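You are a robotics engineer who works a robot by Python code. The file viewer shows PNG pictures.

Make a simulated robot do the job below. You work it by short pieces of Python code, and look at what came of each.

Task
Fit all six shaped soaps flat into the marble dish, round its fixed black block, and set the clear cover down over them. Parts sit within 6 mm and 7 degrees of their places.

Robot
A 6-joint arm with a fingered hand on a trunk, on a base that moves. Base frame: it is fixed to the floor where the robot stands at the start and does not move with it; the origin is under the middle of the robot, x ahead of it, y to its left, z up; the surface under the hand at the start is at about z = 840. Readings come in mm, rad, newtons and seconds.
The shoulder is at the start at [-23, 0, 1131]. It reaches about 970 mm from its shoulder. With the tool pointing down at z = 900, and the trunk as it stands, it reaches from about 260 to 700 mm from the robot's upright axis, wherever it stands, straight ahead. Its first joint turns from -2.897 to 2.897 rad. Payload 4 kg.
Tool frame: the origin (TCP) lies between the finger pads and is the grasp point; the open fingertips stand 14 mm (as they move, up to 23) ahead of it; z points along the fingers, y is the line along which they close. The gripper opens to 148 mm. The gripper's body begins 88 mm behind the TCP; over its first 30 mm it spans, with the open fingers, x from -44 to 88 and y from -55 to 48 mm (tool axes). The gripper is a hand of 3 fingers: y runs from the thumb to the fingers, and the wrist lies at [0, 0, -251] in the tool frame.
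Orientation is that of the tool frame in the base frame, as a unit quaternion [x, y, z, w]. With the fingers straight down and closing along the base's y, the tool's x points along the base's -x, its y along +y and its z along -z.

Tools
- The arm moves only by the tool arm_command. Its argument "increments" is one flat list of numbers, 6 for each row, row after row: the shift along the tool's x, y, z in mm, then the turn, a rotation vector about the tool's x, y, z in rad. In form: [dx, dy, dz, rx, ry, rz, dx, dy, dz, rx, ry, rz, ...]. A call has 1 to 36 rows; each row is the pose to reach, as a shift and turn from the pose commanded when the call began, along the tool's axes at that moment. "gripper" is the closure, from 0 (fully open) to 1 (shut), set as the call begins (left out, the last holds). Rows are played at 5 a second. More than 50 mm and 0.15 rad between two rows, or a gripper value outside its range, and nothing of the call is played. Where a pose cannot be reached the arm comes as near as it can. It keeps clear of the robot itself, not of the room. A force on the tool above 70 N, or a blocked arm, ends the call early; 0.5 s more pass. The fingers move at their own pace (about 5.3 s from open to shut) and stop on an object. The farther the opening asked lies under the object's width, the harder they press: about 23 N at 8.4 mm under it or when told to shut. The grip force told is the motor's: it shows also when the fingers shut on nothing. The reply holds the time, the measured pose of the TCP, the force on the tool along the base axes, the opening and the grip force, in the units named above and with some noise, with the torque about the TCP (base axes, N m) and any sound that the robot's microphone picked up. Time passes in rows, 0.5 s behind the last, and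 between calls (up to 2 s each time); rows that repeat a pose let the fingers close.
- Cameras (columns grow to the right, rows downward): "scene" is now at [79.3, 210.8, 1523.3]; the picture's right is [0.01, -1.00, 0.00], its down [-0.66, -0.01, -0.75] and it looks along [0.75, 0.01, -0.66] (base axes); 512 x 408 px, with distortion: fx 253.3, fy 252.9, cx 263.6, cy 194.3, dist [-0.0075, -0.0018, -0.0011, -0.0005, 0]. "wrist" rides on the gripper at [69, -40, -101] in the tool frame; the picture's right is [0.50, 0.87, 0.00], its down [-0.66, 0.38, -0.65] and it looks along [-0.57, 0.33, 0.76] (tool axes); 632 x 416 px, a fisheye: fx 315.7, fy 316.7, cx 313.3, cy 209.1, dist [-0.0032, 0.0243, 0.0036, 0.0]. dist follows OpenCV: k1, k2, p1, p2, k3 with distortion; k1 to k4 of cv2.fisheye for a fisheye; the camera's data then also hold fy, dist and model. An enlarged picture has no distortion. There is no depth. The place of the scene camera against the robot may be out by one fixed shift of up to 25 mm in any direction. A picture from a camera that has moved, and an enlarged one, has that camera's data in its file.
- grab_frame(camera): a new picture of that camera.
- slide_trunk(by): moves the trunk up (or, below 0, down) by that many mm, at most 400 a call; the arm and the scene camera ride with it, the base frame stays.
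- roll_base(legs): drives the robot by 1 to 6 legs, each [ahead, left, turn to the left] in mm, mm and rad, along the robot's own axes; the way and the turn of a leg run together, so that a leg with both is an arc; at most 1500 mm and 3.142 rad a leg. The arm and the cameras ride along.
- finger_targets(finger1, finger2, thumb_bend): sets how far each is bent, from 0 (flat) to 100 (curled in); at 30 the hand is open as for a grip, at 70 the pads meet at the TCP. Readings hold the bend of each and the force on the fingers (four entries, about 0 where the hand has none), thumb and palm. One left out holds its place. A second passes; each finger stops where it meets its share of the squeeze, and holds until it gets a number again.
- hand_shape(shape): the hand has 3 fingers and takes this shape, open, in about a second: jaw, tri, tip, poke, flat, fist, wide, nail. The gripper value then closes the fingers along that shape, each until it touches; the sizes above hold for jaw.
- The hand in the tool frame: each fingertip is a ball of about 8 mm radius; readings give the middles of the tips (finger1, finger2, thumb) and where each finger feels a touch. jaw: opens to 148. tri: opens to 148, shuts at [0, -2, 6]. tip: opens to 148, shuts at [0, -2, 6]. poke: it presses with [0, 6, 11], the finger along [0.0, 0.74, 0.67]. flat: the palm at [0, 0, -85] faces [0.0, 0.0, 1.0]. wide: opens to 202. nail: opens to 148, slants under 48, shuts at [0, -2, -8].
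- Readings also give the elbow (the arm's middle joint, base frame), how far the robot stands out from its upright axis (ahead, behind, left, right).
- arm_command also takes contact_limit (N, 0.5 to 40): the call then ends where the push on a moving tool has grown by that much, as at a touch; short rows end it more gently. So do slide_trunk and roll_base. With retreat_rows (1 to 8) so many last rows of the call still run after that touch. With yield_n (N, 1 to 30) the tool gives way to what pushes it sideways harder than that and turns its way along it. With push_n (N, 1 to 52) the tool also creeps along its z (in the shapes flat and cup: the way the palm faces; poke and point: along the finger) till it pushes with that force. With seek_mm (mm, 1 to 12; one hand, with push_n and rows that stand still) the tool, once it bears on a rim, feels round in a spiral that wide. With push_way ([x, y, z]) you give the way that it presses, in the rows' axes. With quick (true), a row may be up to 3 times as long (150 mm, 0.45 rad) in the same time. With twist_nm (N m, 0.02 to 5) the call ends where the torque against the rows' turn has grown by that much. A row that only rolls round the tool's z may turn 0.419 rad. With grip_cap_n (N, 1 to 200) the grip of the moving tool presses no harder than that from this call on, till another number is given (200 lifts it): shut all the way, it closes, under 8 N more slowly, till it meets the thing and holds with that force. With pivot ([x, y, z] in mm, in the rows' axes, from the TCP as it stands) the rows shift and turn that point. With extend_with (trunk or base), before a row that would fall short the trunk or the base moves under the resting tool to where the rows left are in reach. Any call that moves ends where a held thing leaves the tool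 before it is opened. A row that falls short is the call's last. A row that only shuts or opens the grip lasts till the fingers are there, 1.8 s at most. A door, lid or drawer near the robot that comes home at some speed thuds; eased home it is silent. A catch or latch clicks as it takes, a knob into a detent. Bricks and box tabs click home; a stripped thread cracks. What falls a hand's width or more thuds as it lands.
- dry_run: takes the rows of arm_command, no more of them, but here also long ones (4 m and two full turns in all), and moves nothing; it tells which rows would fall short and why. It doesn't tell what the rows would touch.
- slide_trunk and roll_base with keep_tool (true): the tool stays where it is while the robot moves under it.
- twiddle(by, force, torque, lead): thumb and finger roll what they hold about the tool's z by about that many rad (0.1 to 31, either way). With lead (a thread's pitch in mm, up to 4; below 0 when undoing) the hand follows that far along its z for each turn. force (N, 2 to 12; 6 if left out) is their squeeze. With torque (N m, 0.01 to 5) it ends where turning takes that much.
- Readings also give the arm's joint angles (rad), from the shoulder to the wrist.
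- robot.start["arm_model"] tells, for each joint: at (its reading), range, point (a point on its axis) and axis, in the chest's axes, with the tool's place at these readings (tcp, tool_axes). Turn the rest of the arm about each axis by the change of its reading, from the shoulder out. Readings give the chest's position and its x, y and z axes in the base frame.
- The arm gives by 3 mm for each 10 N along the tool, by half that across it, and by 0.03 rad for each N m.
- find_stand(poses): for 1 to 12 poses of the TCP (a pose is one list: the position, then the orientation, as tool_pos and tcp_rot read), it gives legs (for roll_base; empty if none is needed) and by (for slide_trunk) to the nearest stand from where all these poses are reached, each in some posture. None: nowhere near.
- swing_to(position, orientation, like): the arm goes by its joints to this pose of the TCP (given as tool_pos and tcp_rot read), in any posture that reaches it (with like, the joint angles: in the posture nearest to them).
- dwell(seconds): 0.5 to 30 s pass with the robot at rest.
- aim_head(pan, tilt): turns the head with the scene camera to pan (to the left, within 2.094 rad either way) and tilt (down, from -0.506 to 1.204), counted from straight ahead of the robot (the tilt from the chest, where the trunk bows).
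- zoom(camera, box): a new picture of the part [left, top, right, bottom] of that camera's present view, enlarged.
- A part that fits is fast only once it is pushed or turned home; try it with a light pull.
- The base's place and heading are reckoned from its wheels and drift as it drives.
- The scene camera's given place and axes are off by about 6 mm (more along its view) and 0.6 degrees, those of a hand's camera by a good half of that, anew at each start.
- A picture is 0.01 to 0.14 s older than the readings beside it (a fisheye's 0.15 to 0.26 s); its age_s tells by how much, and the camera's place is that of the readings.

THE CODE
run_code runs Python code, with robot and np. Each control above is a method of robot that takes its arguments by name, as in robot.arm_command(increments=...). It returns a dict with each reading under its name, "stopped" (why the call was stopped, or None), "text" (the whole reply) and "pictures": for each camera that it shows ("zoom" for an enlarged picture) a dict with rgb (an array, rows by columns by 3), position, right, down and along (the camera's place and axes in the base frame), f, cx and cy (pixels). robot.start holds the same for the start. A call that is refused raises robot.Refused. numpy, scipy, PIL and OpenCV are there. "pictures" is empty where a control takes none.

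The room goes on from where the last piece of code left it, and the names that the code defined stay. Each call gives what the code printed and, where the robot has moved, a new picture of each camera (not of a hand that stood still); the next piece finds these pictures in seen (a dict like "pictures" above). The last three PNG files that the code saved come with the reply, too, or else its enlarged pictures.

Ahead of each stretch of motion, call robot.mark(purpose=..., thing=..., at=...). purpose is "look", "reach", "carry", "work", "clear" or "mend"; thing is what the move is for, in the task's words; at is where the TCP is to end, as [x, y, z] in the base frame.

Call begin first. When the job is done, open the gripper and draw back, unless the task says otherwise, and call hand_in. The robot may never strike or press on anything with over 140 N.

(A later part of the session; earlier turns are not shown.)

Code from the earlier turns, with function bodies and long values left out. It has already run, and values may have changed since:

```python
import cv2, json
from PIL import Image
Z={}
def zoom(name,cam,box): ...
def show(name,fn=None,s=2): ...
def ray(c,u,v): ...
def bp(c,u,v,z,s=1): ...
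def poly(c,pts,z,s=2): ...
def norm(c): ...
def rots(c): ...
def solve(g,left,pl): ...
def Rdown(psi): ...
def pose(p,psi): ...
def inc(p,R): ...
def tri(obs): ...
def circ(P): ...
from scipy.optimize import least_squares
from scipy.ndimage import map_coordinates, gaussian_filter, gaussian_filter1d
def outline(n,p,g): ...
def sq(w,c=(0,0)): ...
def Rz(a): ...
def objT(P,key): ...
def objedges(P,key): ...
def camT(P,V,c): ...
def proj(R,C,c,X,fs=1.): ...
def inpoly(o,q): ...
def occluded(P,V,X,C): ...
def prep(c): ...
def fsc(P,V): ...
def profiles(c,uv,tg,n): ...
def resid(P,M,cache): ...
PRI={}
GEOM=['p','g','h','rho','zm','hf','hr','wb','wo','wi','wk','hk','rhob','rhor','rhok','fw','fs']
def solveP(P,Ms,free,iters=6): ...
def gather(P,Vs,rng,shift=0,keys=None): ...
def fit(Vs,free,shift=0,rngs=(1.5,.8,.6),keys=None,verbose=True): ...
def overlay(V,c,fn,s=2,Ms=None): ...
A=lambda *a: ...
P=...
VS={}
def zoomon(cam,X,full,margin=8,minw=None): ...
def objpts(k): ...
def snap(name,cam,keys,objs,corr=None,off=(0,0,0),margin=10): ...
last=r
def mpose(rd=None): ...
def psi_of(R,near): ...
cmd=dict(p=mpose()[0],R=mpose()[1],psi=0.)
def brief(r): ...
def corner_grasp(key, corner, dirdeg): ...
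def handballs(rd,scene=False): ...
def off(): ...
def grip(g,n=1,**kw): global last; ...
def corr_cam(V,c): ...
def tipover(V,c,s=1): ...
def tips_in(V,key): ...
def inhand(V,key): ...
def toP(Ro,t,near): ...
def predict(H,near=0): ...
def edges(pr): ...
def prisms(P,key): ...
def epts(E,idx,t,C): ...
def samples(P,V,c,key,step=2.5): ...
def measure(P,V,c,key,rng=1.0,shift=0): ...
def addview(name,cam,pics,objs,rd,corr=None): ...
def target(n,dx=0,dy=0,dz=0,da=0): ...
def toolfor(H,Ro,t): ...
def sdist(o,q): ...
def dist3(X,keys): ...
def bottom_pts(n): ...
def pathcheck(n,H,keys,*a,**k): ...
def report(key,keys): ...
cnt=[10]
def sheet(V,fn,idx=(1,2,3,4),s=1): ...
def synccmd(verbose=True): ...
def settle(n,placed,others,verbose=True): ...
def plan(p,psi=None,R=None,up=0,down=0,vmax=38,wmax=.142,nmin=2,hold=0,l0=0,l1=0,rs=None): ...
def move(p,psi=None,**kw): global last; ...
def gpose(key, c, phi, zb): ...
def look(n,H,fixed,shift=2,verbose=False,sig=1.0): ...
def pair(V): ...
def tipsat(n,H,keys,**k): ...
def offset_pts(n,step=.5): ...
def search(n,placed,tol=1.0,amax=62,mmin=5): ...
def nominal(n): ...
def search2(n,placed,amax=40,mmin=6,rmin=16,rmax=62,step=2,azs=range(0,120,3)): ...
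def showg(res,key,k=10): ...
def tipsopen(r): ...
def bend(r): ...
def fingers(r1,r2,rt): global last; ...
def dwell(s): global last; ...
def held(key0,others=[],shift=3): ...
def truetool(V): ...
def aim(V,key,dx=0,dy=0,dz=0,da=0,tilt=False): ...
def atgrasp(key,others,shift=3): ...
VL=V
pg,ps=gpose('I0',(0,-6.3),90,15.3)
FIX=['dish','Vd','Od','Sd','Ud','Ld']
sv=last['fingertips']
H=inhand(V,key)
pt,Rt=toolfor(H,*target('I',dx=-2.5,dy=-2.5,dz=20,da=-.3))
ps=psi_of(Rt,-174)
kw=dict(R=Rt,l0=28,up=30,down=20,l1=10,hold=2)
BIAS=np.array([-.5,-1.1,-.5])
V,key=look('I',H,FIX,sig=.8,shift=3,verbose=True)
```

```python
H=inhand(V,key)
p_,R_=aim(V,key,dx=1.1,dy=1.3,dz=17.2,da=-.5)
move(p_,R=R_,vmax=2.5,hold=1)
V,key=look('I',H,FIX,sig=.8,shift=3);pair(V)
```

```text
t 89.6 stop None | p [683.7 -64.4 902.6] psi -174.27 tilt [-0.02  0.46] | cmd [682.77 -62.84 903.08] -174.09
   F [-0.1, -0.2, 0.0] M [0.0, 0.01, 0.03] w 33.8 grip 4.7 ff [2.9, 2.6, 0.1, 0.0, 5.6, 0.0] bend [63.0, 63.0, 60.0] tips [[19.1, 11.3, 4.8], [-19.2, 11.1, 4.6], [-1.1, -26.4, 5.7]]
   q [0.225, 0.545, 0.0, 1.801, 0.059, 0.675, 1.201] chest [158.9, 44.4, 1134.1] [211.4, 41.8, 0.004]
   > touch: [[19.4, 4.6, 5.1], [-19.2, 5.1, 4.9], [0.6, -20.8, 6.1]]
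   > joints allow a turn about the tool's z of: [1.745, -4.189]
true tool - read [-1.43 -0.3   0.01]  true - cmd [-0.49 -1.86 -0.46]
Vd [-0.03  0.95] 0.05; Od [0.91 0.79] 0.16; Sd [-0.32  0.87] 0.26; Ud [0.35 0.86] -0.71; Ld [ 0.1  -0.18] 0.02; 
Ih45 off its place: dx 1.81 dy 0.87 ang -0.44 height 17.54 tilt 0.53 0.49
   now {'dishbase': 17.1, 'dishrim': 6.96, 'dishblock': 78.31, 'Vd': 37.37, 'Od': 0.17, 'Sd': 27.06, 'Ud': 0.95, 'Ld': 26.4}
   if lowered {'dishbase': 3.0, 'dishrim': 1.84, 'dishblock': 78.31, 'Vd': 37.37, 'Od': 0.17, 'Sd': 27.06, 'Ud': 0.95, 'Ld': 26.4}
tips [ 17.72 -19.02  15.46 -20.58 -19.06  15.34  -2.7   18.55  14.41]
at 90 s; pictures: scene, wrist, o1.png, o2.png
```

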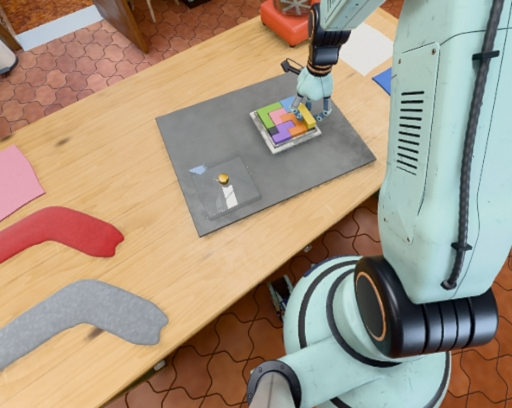

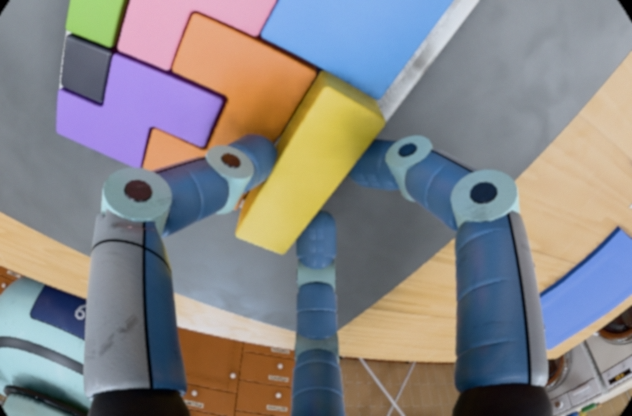

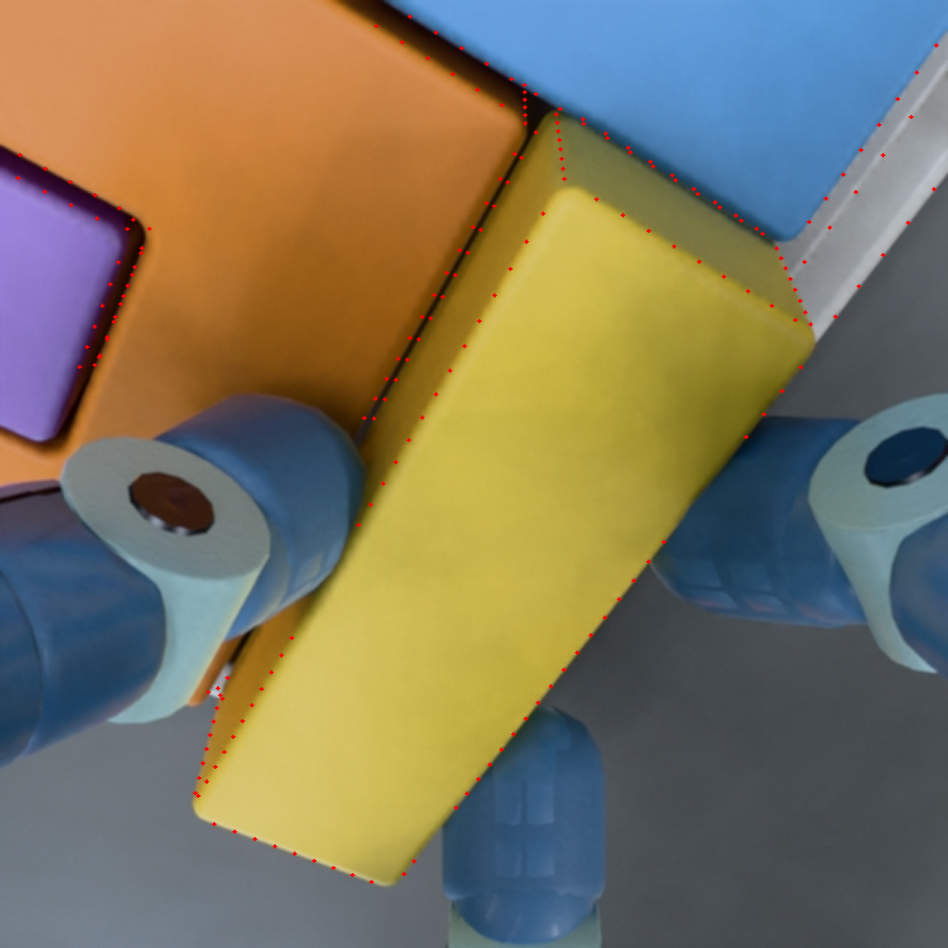

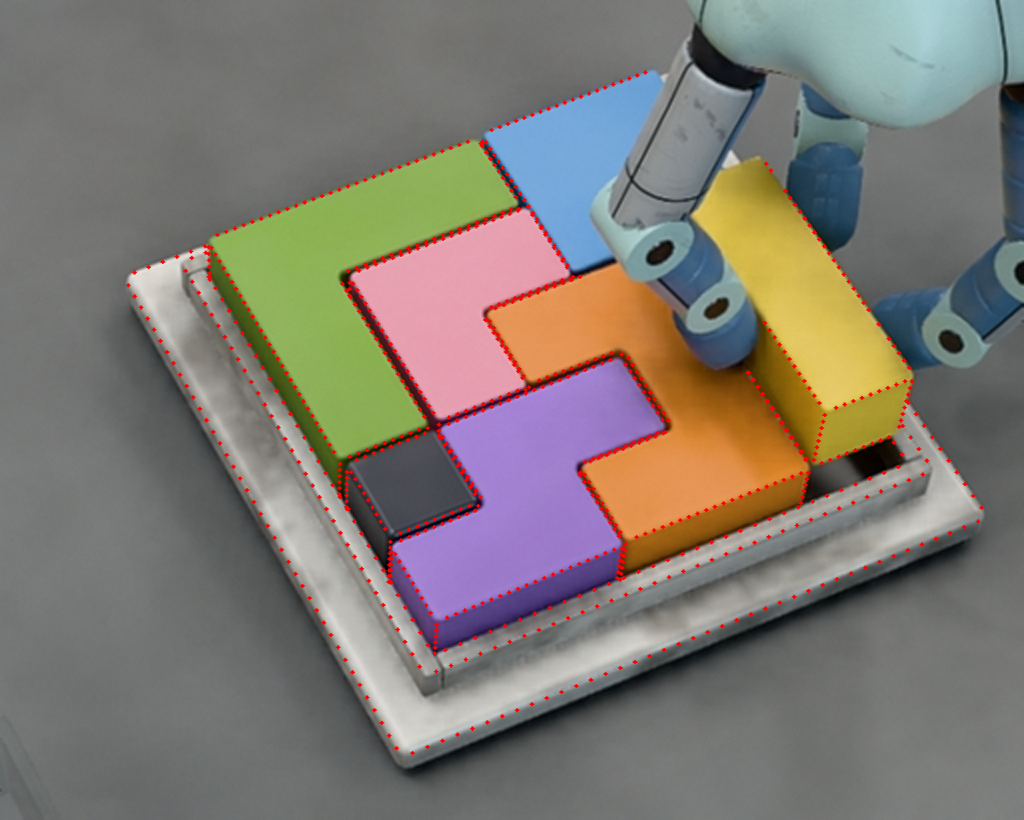

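```python
robot.mark(purpose='clear',thing='yellow bar soap',at=[float(cmd['p'][0]),float(cmd['p'][1]),915.])
grip(1-47/148)
V,S=settle('I',['Vd','Od','Sd','Ud','Ld'],[],verbose=True);V['S']=S;pair(V)
```

```text
t 90.7 stop None | p [683.5 -64.4 902.7] psi -174.27 tilt [-0.14  0.57] | cmd [682.77 -62.84 903.08] -174.09
   F [0.3, -0.3, -0.5] M [-0.01, 0.0, 0.02] w 47.0 grip 0.0 ff [0.0, 0.0, 0.0, 0.1, 0.0, 0.1] bend [58.0, 58.0, 57.0] tips [[26.5, 15.0, 5.4], [-26.7, 14.9, 6.3], [-0.3, -32.0, 5.8]]
   q [0.225, 0.545, 0.0, 1.803, 0.059, 0.675, 1.201] chest [158.9, 44.4, 1134.1] [211.4, 41.8, 0.004]
   > mean force: [0.12, -0.12, -0.32]
   > joints allow a turn about the tool's z of: [1.745, -4.189]
Vd [724.8   26.1   95.93] +- [0.12 0.09 0.14]
Od [745.69 -37.78  95.9 ] +- [0.11 0.11 0.18]
Sd [659.75  19.18  96.24] +- [0.1  0.08 0.13]
Ud [677.29 -17.68   4.69] +- [0.11 0.1  0.18]
Ld [713.62  10.51 186.26] +- [0.1  0.08 0.17]
Id [681.77 -56.85   5.31] +- [0.14 0.08 0.13]
c_w46 [-1.1   1.26 -0.43  0.03  0.05  0.11] +- [0.16 0.14 0.12 0.06 0.05 0.05]
c_s46 [-0.02  0.08 -0.22  0.03 -0.01 -0.  ] +- [0.28 0.27 0.27 0.02 0.02 0.04]
w46/dish n35 0.42; w46/Od n15 0.06; w46/Ud n15 0.18; w46/Id n47 0.06; w46/dish n33 0.41; w46/Od n20 0.01; w46/Sd n18 0.13; w46/Ud n32 0.21; w46/Ld n10 0.27; w46/Id n47 0.04; w46/dish n37 0.11; w46/Vd n36 0.06; w46/Sd n71 0.12; w46/Ud n35 0.20; w46/Ld n41 0.09; w46/dish n63 0.29; w46/Od n45 0.04; w46/Sd n9 0.31; w46/Ud n28 0.37; w46/Ld n16 0.10; w46/Id n46 0.03; w46/dish n36 0.10; w46/Vd n52 0.07; w46/Od n25 0.05; w46/Sd n66 0.11; w46/Ud n35 0.15; w46/Ld n61 0.10; w46/Id n21 0.05; s46/dish n294 0.15; s46/Vd n128 0.12; s46/Od n45 0.35; s46/Sd n116 0.09; s46/Ud n104 0.18; s46/Ld n83 0.16; s46/Id n66 0.17
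Vd off its place: dx 0.06 dy 0.79 ang 0.04 height 0.00 tilt 0.00 0.00
   now {'dishbase': 0.0, 'dishrim': 0.44, 'dishblock': 1.32, 'Od': 1.85, 'Sd': 2.01, 'Ud': 26.4, 'Ld': 0.75, 'Id': 38.21}
   if lowered {'dishbase': 3.0, 'dishrim': 0.44, 'dishblock': 1.32, 'Od': 1.85, 'Sd': 2.01, 'Ud': 26.4, 'Ld': 0.75, 'Id': 38.21}
Od off its place: dx 1.27 dy 0.10 ang -0.00 height 0.00 tilt 0.00 0.00
   now {'dishbase': 0.0, 'dishrim': -0.02, 'dishblock': 60.36, 'Vd': 1.85, 'Sd': 28.61, 'Ud': 2.15, 'Ld': 0.5, 'Id': 1.57}
   if lowered {'dishbase': 3.0, 'dishrim': -0.02, 'dishblock': 60.36, 'Vd': 1.85, 'Sd': 28.61, 'Ud': 2.15, 'Ld': 0.5, 'Id': 1.57}
Sd off its place: dx -0.35 dy 0.60 ang 0.34 height 0.00 tilt 0.00 0.00
   now {'dishbase': 0.0, 'dishrim': 0.66, 'dishblock': 0.53, 'Vd': 2.01, 'Od': 28.61, 'Ud': -0.3, 'Ld': 1.75, 'Id': 26.92}
   if lowered {'dishbase': 3.0, 'dishrim': 0.66, 'dishblock': 0.53, 'Vd': 2.01, 'Od': 28.61, 'Ud': -0.3, 'Ld': 1.75, 'Id': 26.92}
Ud off its place: dx 0.31 dy 1.13 ang -1.21 height 0.00 tilt 0.00 0.00
   now {'dishbase': 0.0, 'dishrim': 1.04, 'dishblock': 25.88, 'Vd': 26.39, 'Od': 2.15, 'Sd': -0.32, 'Ld': -0.4, 'Id': 1.16}
   if lowered {'dishbase': 3.0, 'dishrim': 1.04, 'dishblock': 25.88, 'Vd': 26.39, 'Od': 2.15, 'Sd': -0.32, 'Ld': -0.4, 'Id': 1.16}
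Ld off its place: dx 0.34 dy -0.56 ang 0.36 height 0.00 tilt 0.00 0.00
   now {'dishbase': 0.0, 'dishrim': 26.76, 'dishblock': 2.48, 'Vd': 0.75, 'Od': 0.5, 'Sd': 1.75, 'Ud': -0.39, 'Id': 26.3}
   if lowered {'dishbase': 3.0, 'dishrim': 26.76, 'dishblock': 2.48, 'Vd': 0.75, 'Od': 0.5, 'Sd': 1.75, 'Ud': -0.39, 'Id': 26.3}
Id off its place: dx 0.74 dy 0.71 ang -0.59 height 0.00 tilt 0.00 0.00
   now {'dishbase': 0.0, 'dishrim': 1.57, 'dishblock': 78.44, 'Vd': 38.21, 'Od': 1.56, 'Sd': 26.93, 'Ud': 1.17, 'Ld': 26.3}
   if lowered {'dishbase': 3.0, 'dishrim': 1.57, 'dishblock': 78.44, 'Vd': 38.21, 'Od': 1.56, 'Sd': 26.93, 'Ud': 1.17, 'Ld': 26.3}
at 91 s; pictures: scene, wrist, o1.png, o2.png
```

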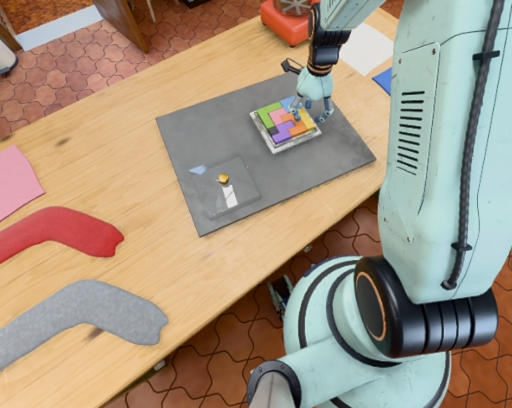

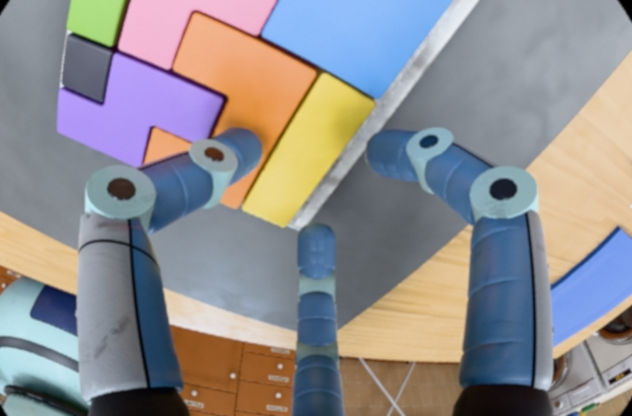

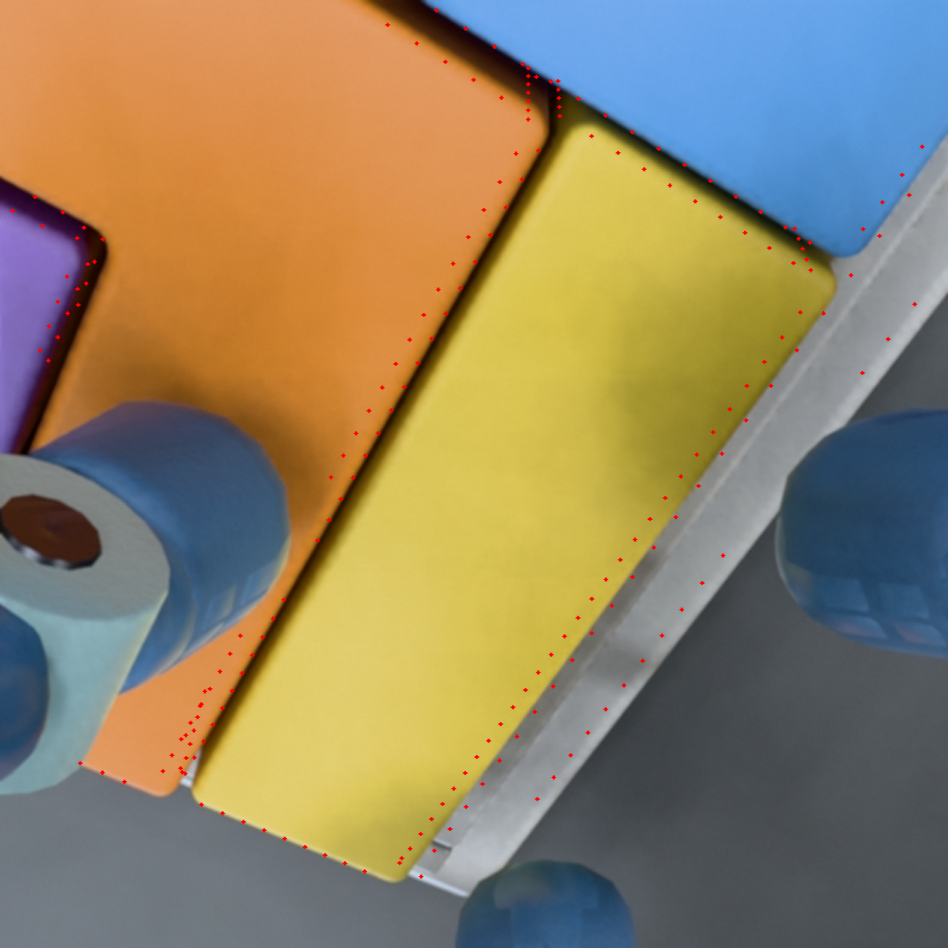

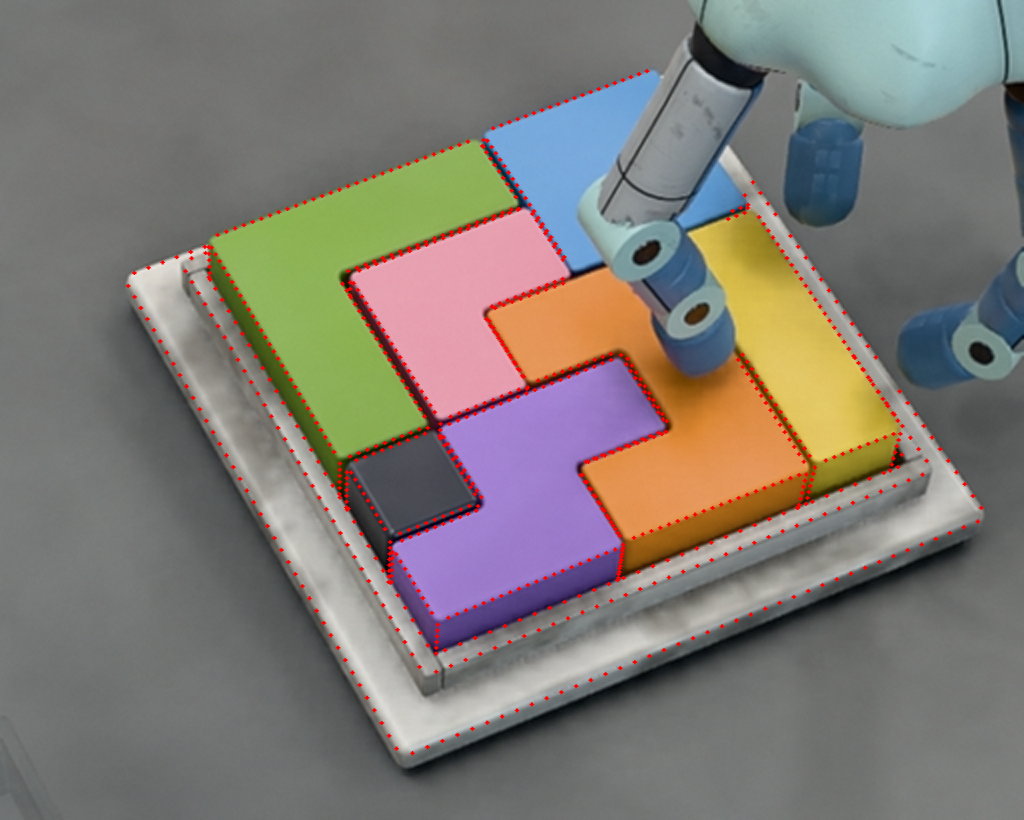

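```python
for k,v in dict(Vd=(724.74,26.2,95.94),Od=(745.31,-37.18,96.04),Sd=(659.77,19.47,96.13),Ud=(677.42,-18.02,5.12),Ld=(713.43,10.82,185.93)).items():P[k]=A(*v);PRI[k]=(P[k].copy(),[.2,.2,.2])
P['c_w46']=P['c_w45'].copy();P['c_s46']=P['c_s45'].copy()
fit([V,S],['Id'],keys=['Id'],shift=1.5,verbose=False);fit([V,S],['Id','c_w46','c_s46'],rngs=(.6,.5),verbose=False);report('Id',['dish','Ud','Od'])
FIX=['dish','Vd','Od','Sd','Ud','Ld','Id']
zoom('s_cov','scene',[182,150,268,226]);show('s_cov');zoom('s_knob','scene',[208,166,240,191])
KV=[(VS['w0'],Z['w_cover']),(VL,Z['knob1']),(S,Z['s_knob'])]
def goldmask(c):
    im=c['rgb'].astype(float);s=(im[...,0]-im[...,2])/(im[...,0]+im[...,2]+20);m=(s>.3).astype(np.uint8)
    n,lab,st,_=cv2.connectedComponentsWithStats(m);H_,W_=m.shape
    ok=[i for i in range(1,n) if st[i,0]>0 and st[i,1]>0 and st[i,0]+st[i,2]<W_ and st[i,1]+st[i,3]<H_]
    i=max(ok,key=lambda i:st[i,4]);return max(cv2.findContours((lab==i).astype(np.uint8),cv2.RETR_EXTERNAL,cv2.CHAIN_APPROX_NONE)[0],key=len)[:,0].astype(float)
RAYS=[]
for V_,c in KV:
    ct=goldmask(c);ct=ct[::max(1,len(ct)//80)];cc=corr_cam(V_,c);RAYS.append((cc['position'],np.array([ray(cc,*u)[1] for u in ct])))
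def kres(x):
    cx,cy,zt,hh,hn,rh,rn,rb,ch=x;out=[]
    for o,D in RAYS:
        t0=(np.array([cx,cy,zt-12])-o)@D.mean(0);X=o+D[:,None]*(t0+np.linspace(-30,30,400))[None,:,None]
        r=np.hypot(X[...,0]-cx,X[...,1]-cy);z=X[...,2]
        a,b=r-(rh-rb),z-(zt-rb);d1=np.hypot(np.maximum(a,0),np.maximum(b,0))+np.minimum(np.maximum(a,b),0)-rb
        d1=np.maximum(d1,((r-rh)*ch+(zt-hh-z)*(rh-rn))/np.hypot(ch,rh-rn));d1=np.maximum(d1,zt-hh-ch-z)
        d2=np.maximum(np.maximum(r-rn,zt-hh-ch-hn-z),z-zt+5);out.append(np.minimum(d1,d2).min(1))
    return np.concatenate(out)
s=least_squares(kres,[563,224,908,15,10,12,8,3,3],loss='soft_l1',f_scale=.3,diff_step=None);print(s.x,np.median(abs(s.fun)));KN=s.x
c1=corr_cam(VL,Z['cov1']);cw=corr_cam(VS['w0'],Z['w_cover'])
print('near right bottom',tri([(c1,803,250,2),(cw,307,111,2)]),'top',tri([(c1,885,446,2),(cw,238,183,2)]))
print('far right bottom',tri([(c1,80,525,2),(cw,155,875,2)]),'top',tri([(c1,56,697,2),(cw,104,958,2)]))
```

```text
Id off its place: dx 1.26 dy 0.82 ang -0.55 height 0.00 tilt 0.00 0.00
   now {'dishbase': 0.0, 'dishrim': 1.72, 'dishblock': 78.33, 'Ud': 0.95, 'Od': 0.74}
   if lowered {'dishbase': 3.0, 'dishrim': 1.72, 'dishblock': 78.33, 'Ud': 0.95, 'Od': 0.74}
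[560.43 224.21 908.25  16.54  10.96  12.58   8.59   3.25  -3.44] 0.1198088046186987
near right bottom (array([495.48, 143.52, 852.77]), [0.7, 0.7]) top (array([494.39, 142.6 , 885.55]), [0.16, 0.16])
far right bottom (array([643.62, 158.9 , 853.91]), [1.62, 1.62]) top (array([641.73, 158.45, 884.48]), [0.28, 0.28])
at 91 s; pictures: s_cov.png
```

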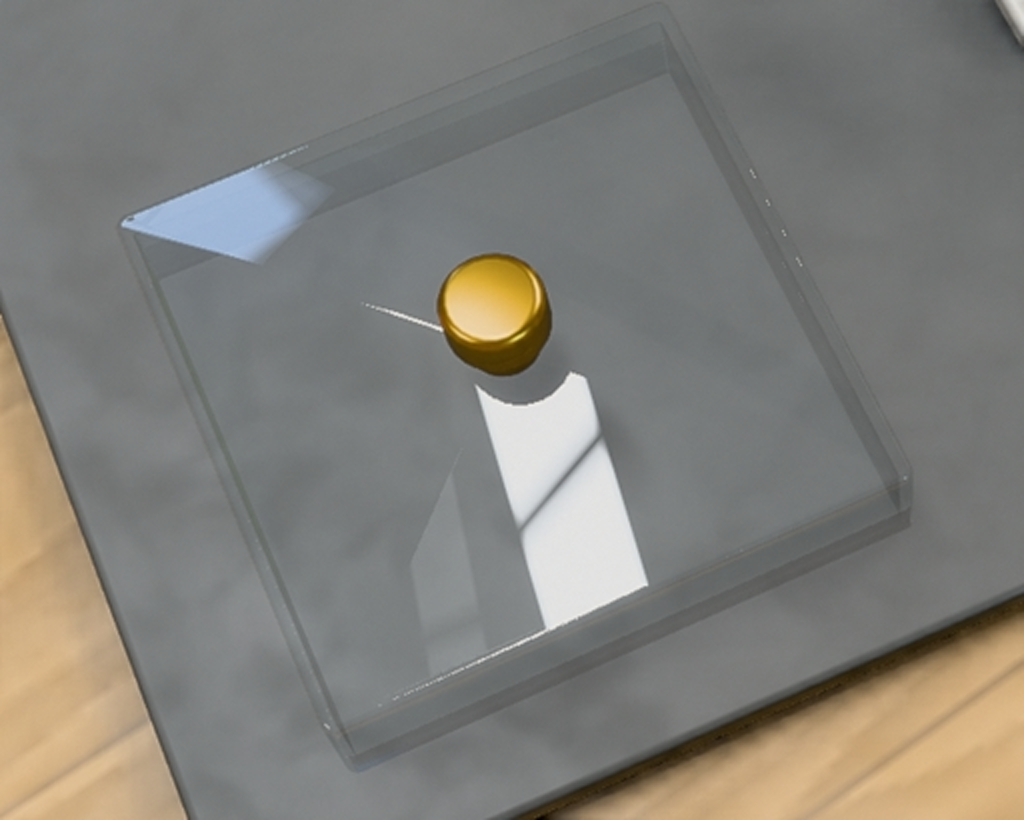

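```python
best=None
for z0 in (910,913,916):
    s=least_squares(kres,[560.4,224.2,z0,15,9,12,8.5,3,3],bounds=([550,215,900,8,4,9,5,1,.5],[570,235,925,25,16,15,11,5,6]),loss='soft_l1',f_scale=.3);print(s.x,np.median(abs(s.fun)),s.cost)
    if best is None or s.cost<best.cost:best=s
KN=best.x
_prisms2=prisms
def prisms(P,key):
    if key[0]!='C':return _prisms2(P,key)
    R,t=objT(P,key);return [dict(o=sq(P['wc'][0]),z0=0,z1=P['hc'][0],R=R,t=t,rho=P['rhoc'][0],e='tbv',al=45.,ghost=1)]
P.update(wc=A(149.5),hc=A(32),rhoc=A(2),C0=A(KN[0],KN[1],6.2));GEOM+=['wc','hc','rhoc'];PRI['rhoc']=(2,[.5])
def enh(c,g=4):
    d={k:v for k,v in c.items() if k not in('im','for')};im=gaussian_filter(c['rgb'].astype(float),(.8,.8,0));m=gaussian_filter(im,(25,25,0))
    d['rgb']=np.clip(128+110*np.tanh((im-m)*g/110),0,255).astype(np.uint8);return d
CV=[dict(V_,pics=[enh(c)],objs=['C0']) for V_,c in [(VS['w0'],Z['w_cover']),(VL,Z['cov1']),(S,Z['s_cov'])]]
fit(CV,['C0','wc','hc','rhoc'],rngs=(1,.7,.5))
for i,V_ in enumerate(CV):overlay(V_,V_['pics'][0],'o%d.png'%i,2)
```

```text
[560.42 224.22 908.23  12.98   8.34  12.58   8.6    3.21   2.69] 0.12964508569012412 3.331471293009132
[560.43 224.22 908.31  13.13   8.48  12.58   8.56   3.34   2.57] 0.1286696109368946 3.3709306483210435
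[560.44 224.22 908.34  13.28   8.79  12.57   8.59   3.41   2.09] 0.12179039141455195 3.3830485775103973
C0 [560.34 224.41   6.25] +- [0.08 0.05 0.05]
wc [149.88] +- [0.15]
hc [32.49] +- [0.15]
rhoc [2.09] +- [0.29]
w0/C0 n184 0.05; w37/C0 n72 0.31; s46/C0 n192 0.23
at 91 s; pictures: o0.png, o1.png, o2.png
```

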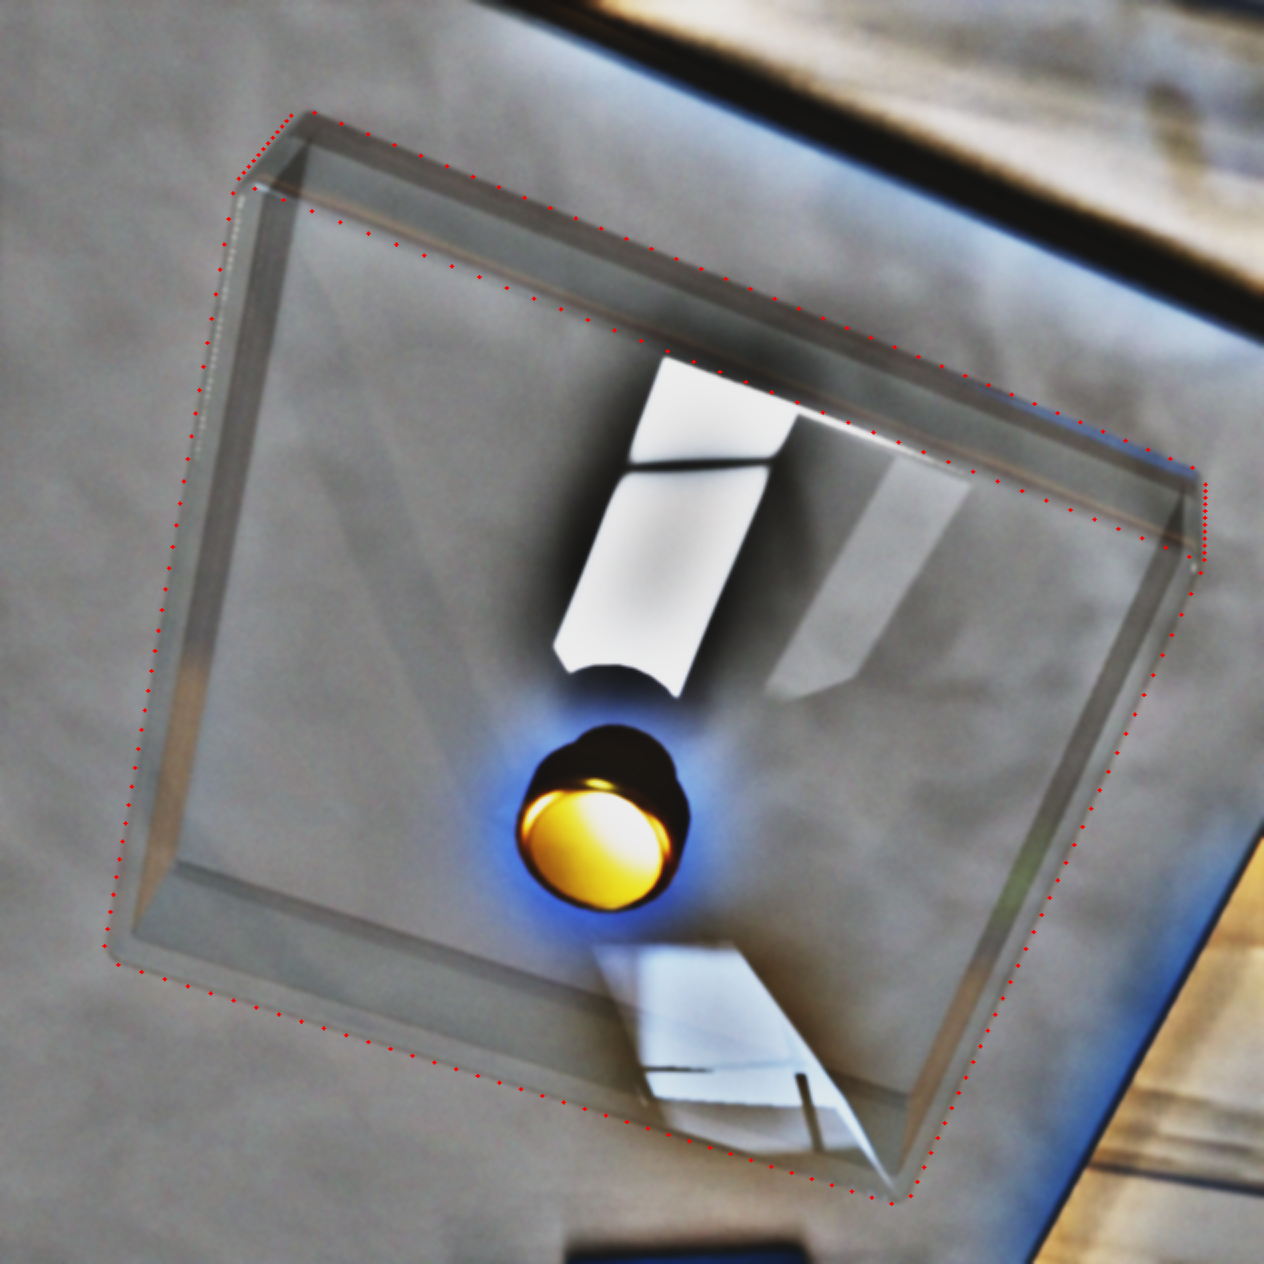

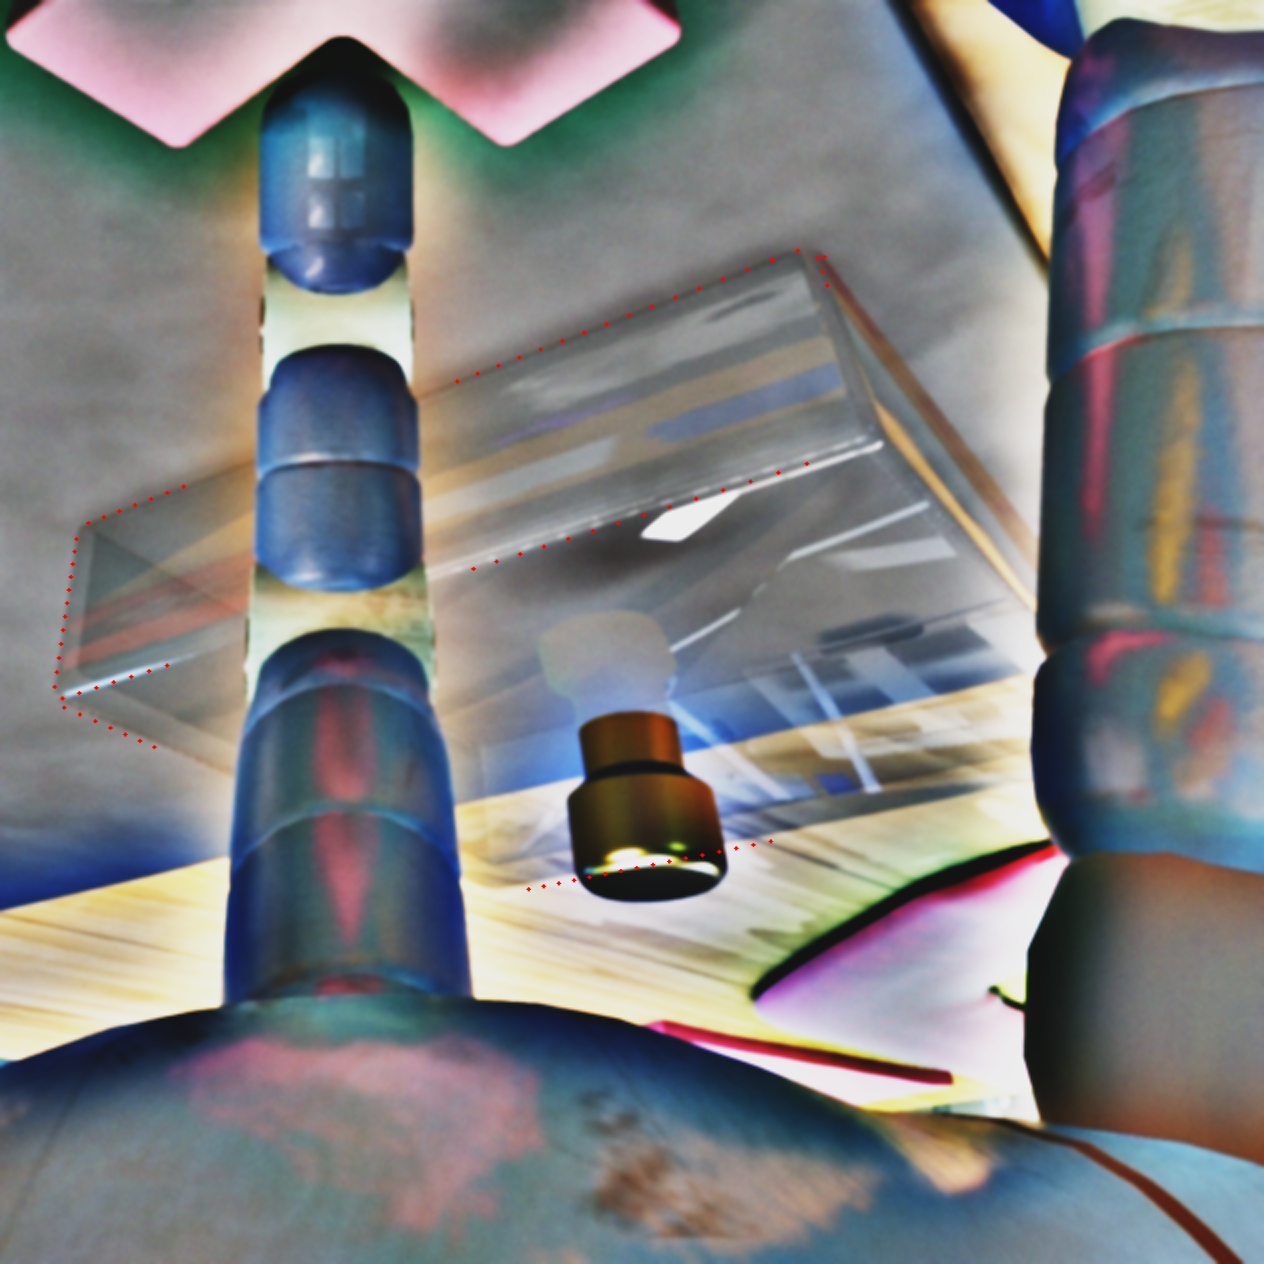

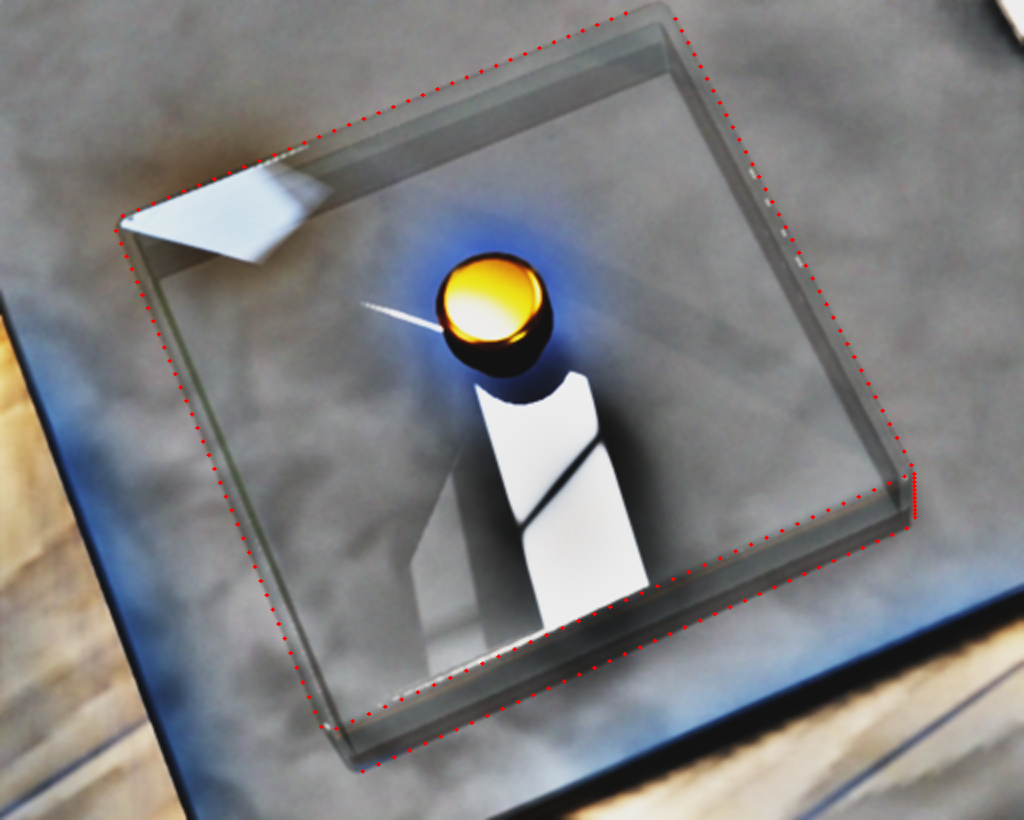

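```python
poly(corr_cam(S,Z['s_cov']),[(668,72),(160,278),(354,756),(898,515)],P['zm'][0])
poly(cw,[(176,857),(913,1100),(1184,489),(308,141)],P['zm'][0])
BIAS=np.array([-.3,-.6,-.6])
pg=np.array([560.4,224.3,905.4])
robot.mark(purpose='reach',thing='clear cover, by its knob',at=[float(x) for x in pg])
move(pg-BIAS,cmd['psi'],l0=8,up=30,down=25,l1=27,hold=2)
def coverlook(key,free=True,dishbox=False,sig=None):
    cnt[0]+=1;Rc,tc=objT(P,key);X=objpts(key)
    box=lambda a,b,w:np.array([tc+Rc@[a+i,b+j,z] for i in(-w,w) for j in(-w,w) for z in (0,32)])
    V=snap('w%d'%cnt[0],'wrist',[([],np.array([tc+Rc@[i,j,z] for i in(-25,25) for j in(-25,25) for z in(32,56)]))]+[(FIX,box(a,b,40)) for a in(-42,42) for b in(-42,42)]+([(FIX,objpts('dish'))] if dishbox else []),FIX)
    S=snap('s%d'%cnt[0],'scene',[(FIX,X)]+([(FIX,objpts('dish'))] if dishbox else []),FIX,corr=['c_s2'],off=(15,3,0),margin=9)
    V['S']=S;return V
def knobfit(V,key,dz=None):
    c=V['pics'][0];cc=corr_cam(V,c);Rc,tc=objT(P,key);im=c['rgb'].astype(float)
    return cc
V=coverlook('C0',dishbox=True)
VC=dict(V,pics=[enh(c) for c in V['pics'][1:5]],objs=['C0'])
fit([VC],['c_'+V['name']],shift=2,rngs=(1.2,.8,.5))
print('true-cmd',truetool(V)[0]-cmd['p']);print(tips_in(V,'C0'))
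def knobover(V,c,key,s=1.5):
    im=cv2.resize(c['rgb'],None,fx=s,fy=s,interpolation=cv2.INTER_CUBIC);R,C=camT(P,V,c);Rc,tc=objT(P,key);th=np.linspace(0,6.28,50);z0=KN[2]-P['zm'][0]
    for r,z in [(KN[5]-KN[7],z0),(KN[5],z0-KN[7]),(KN[5],z0-KN[3]),(KN[6],z0-KN[3]-KN[4]-KN[8])]:
        for u in proj(R,C,c,np.c_[r*np.cos(th),r*np.sin(th),np.full(50,z)]@Rc.T+tc,fsc(P,V))[0]:cv2.circle(im,tuple(int(round(x*16)) for x in (u+.5)*s-.5),20,(255,0,0),-1,cv2.LINE_AA,4)
    return im
Image.fromarray(knobover(V,V['pics'][0],'C0')).save('o1.png');sheet(VC,'o2.png',idx=(0,1,2,3))
```

```text
[640.63 160.62 852.81] len 143.1 ang 96.1
   [625.39 302.92 852.81] len 143.1 ang -174.3
   [482.98 288.62 852.81] len 144.1 ang -83.9
   [498.29 145.37 852.81] len 143.2 ang 6.1
   [640.61 160.69 852.81] len 145.2 ang 95.7
   [626.25 305.16 852.81] len 144.5 ang -173.5
   [482.7  288.71 852.81] len 144.8 ang -83.5
   [499.03 144.83 852.81] len 142.5 ang 6.4
t 94.2 stop None | p [560.2 223.2 907.1] psi -174.27 tilt [ 0.23 -0.1 ] | cmd [560.7 224.9 906. ] -174.09
   F [0.4, 0.6, -0.5] M [0.02, -0.04, 0.01] w 47.3 grip 0.0 ff [0.0, 0.1, 0.0, 0.1, 0.0, 0.0] bend [58.0, 58.0, 57.0] tips [[27.4, 15.9, 5.4], [-26.7, 15.9, 6.4], [-0.3, -32.0, 5.8]]
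   q [-0.457, 0.384, 0.0, 2.142, -0.119, 0.503, 2.028] chest [158.9, 44.4, 1134.1] [211.4, 41.8, 0.004]
   > mean force: [0.37, 0.21, -0.3]
   > joints allow a turn about the tool's z of: [0.873, -5.061]
c_w47 [-1.23  1.02 -0.85 -0.04 -0.04 -0.02] +- [0.19 0.22 0.1  0.06 0.06 0.06]
w47/C0 n30 0.10; w47/C0 n23 0.09; w47/C0 n25 0.24; w47/C0 n35 0.11
true-cmd [-0.38 -0.86  1.37]
[[ 27.22 -16.48  49.22]
 [-26.87 -16.05  48.09]
 [ -0.09  31.64  48.77]]
at 94 s; pictures: scene, wrist, o1.png, o2.png
```

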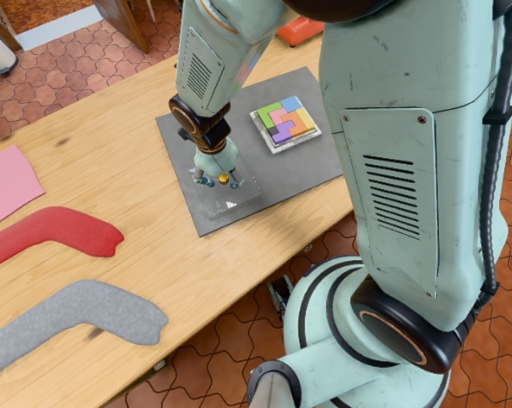

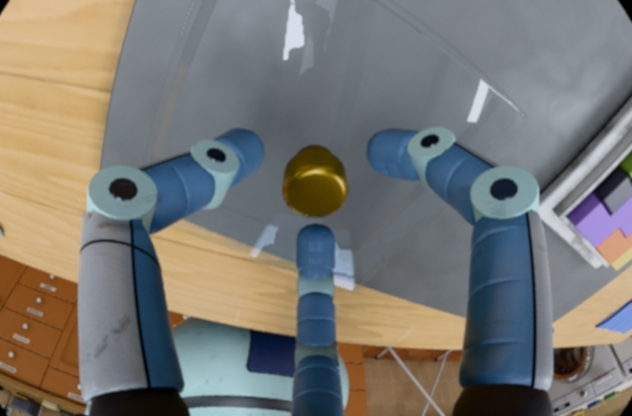

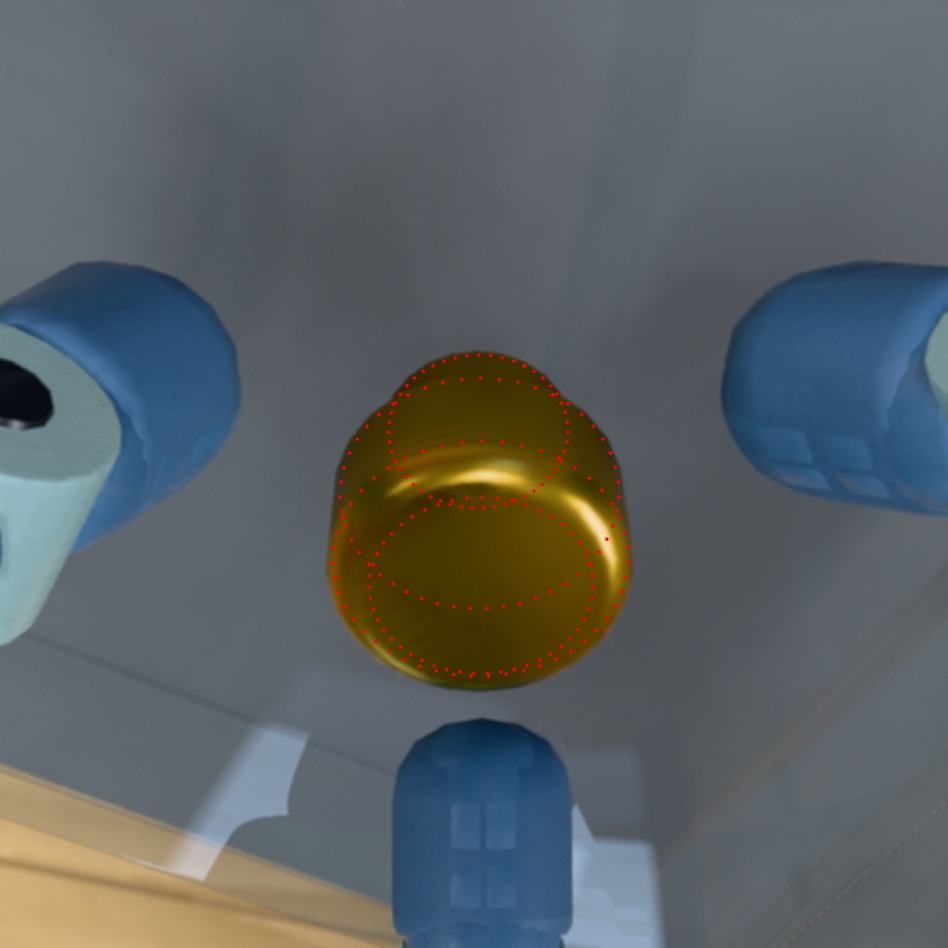

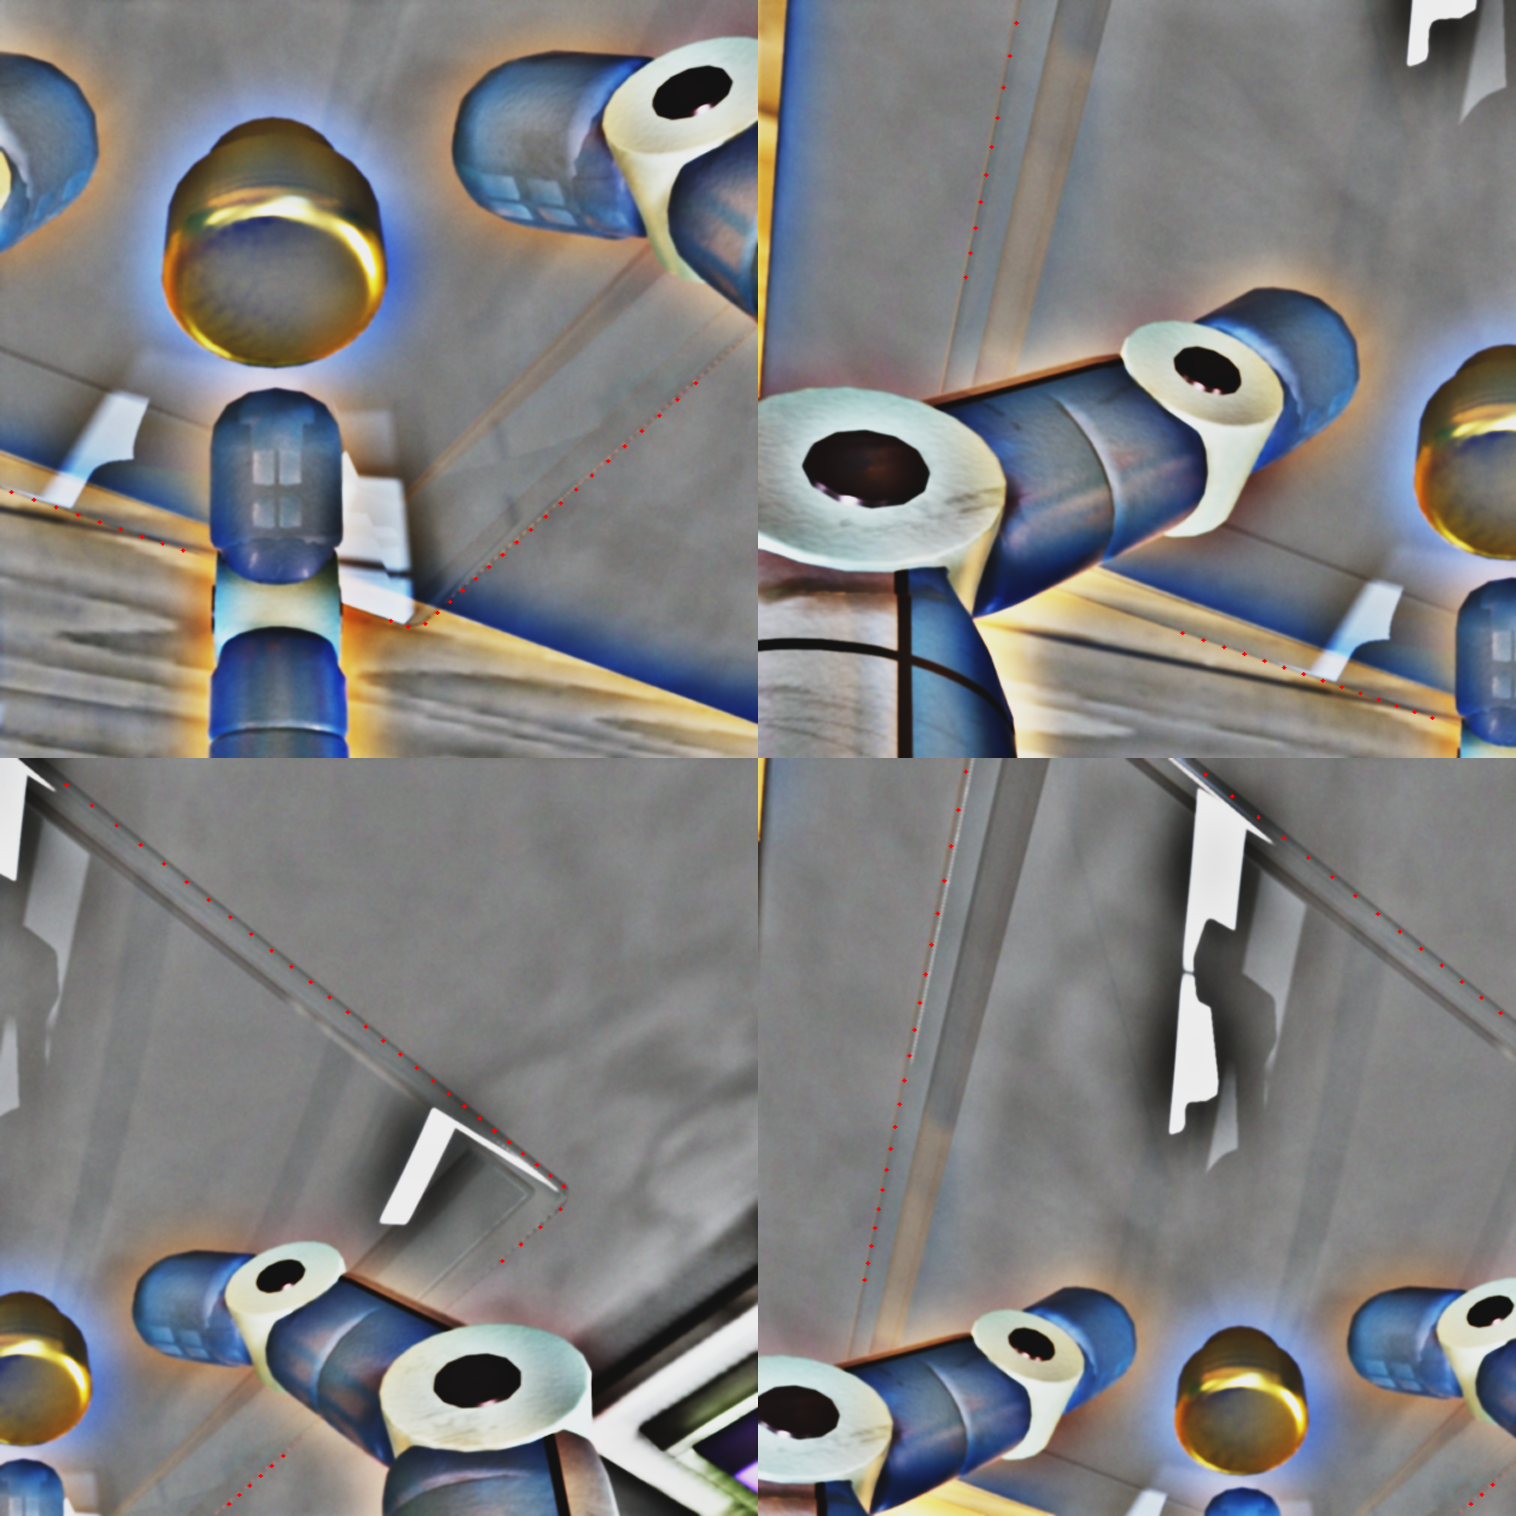

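```python
VK=V;S=V['S'];Sd_=dict(S,pics=[S['pics'][1]]);Vd_=dict(V,pics=[V['pics'][5]])
fit([Sd_],['c_'+S['name']],verbose=False)
Ms=gather(P,[Sd_,Vd_],.8);print('; '.join('%s/%s n%d %.2f'%(M['V']['name'],M['key'],len(M['t']),np.median(np.abs(resid(P,M,{})))) for M in Ms))
Image.fromarray(cv2.resize(S['pics'][1]['rgb'],None,fx=2,fy=2,interpolation=cv2.INTER_CUBIC)).save('o1.png')
overlay(Vd_,Vd_['pics'][0],'o2.png',1.6);
```

```text
s47/dish n308 0.07; s47/Vd n128 0.08; s47/Od n83 0.08; s47/Sd n115 0.07; s47/Ud n125 0.17; s47/Ld n85 0.03; s47/Id n91 0.14; w47/dish n171 0.56; w47/Vd n41 0.41; w47/Sd n85 0.33; w47/Ud n103 0.50; w47/Ld n38 0.26; w47/Id n35 0.49
at 94 s; pictures: o1.png, o2.png
```

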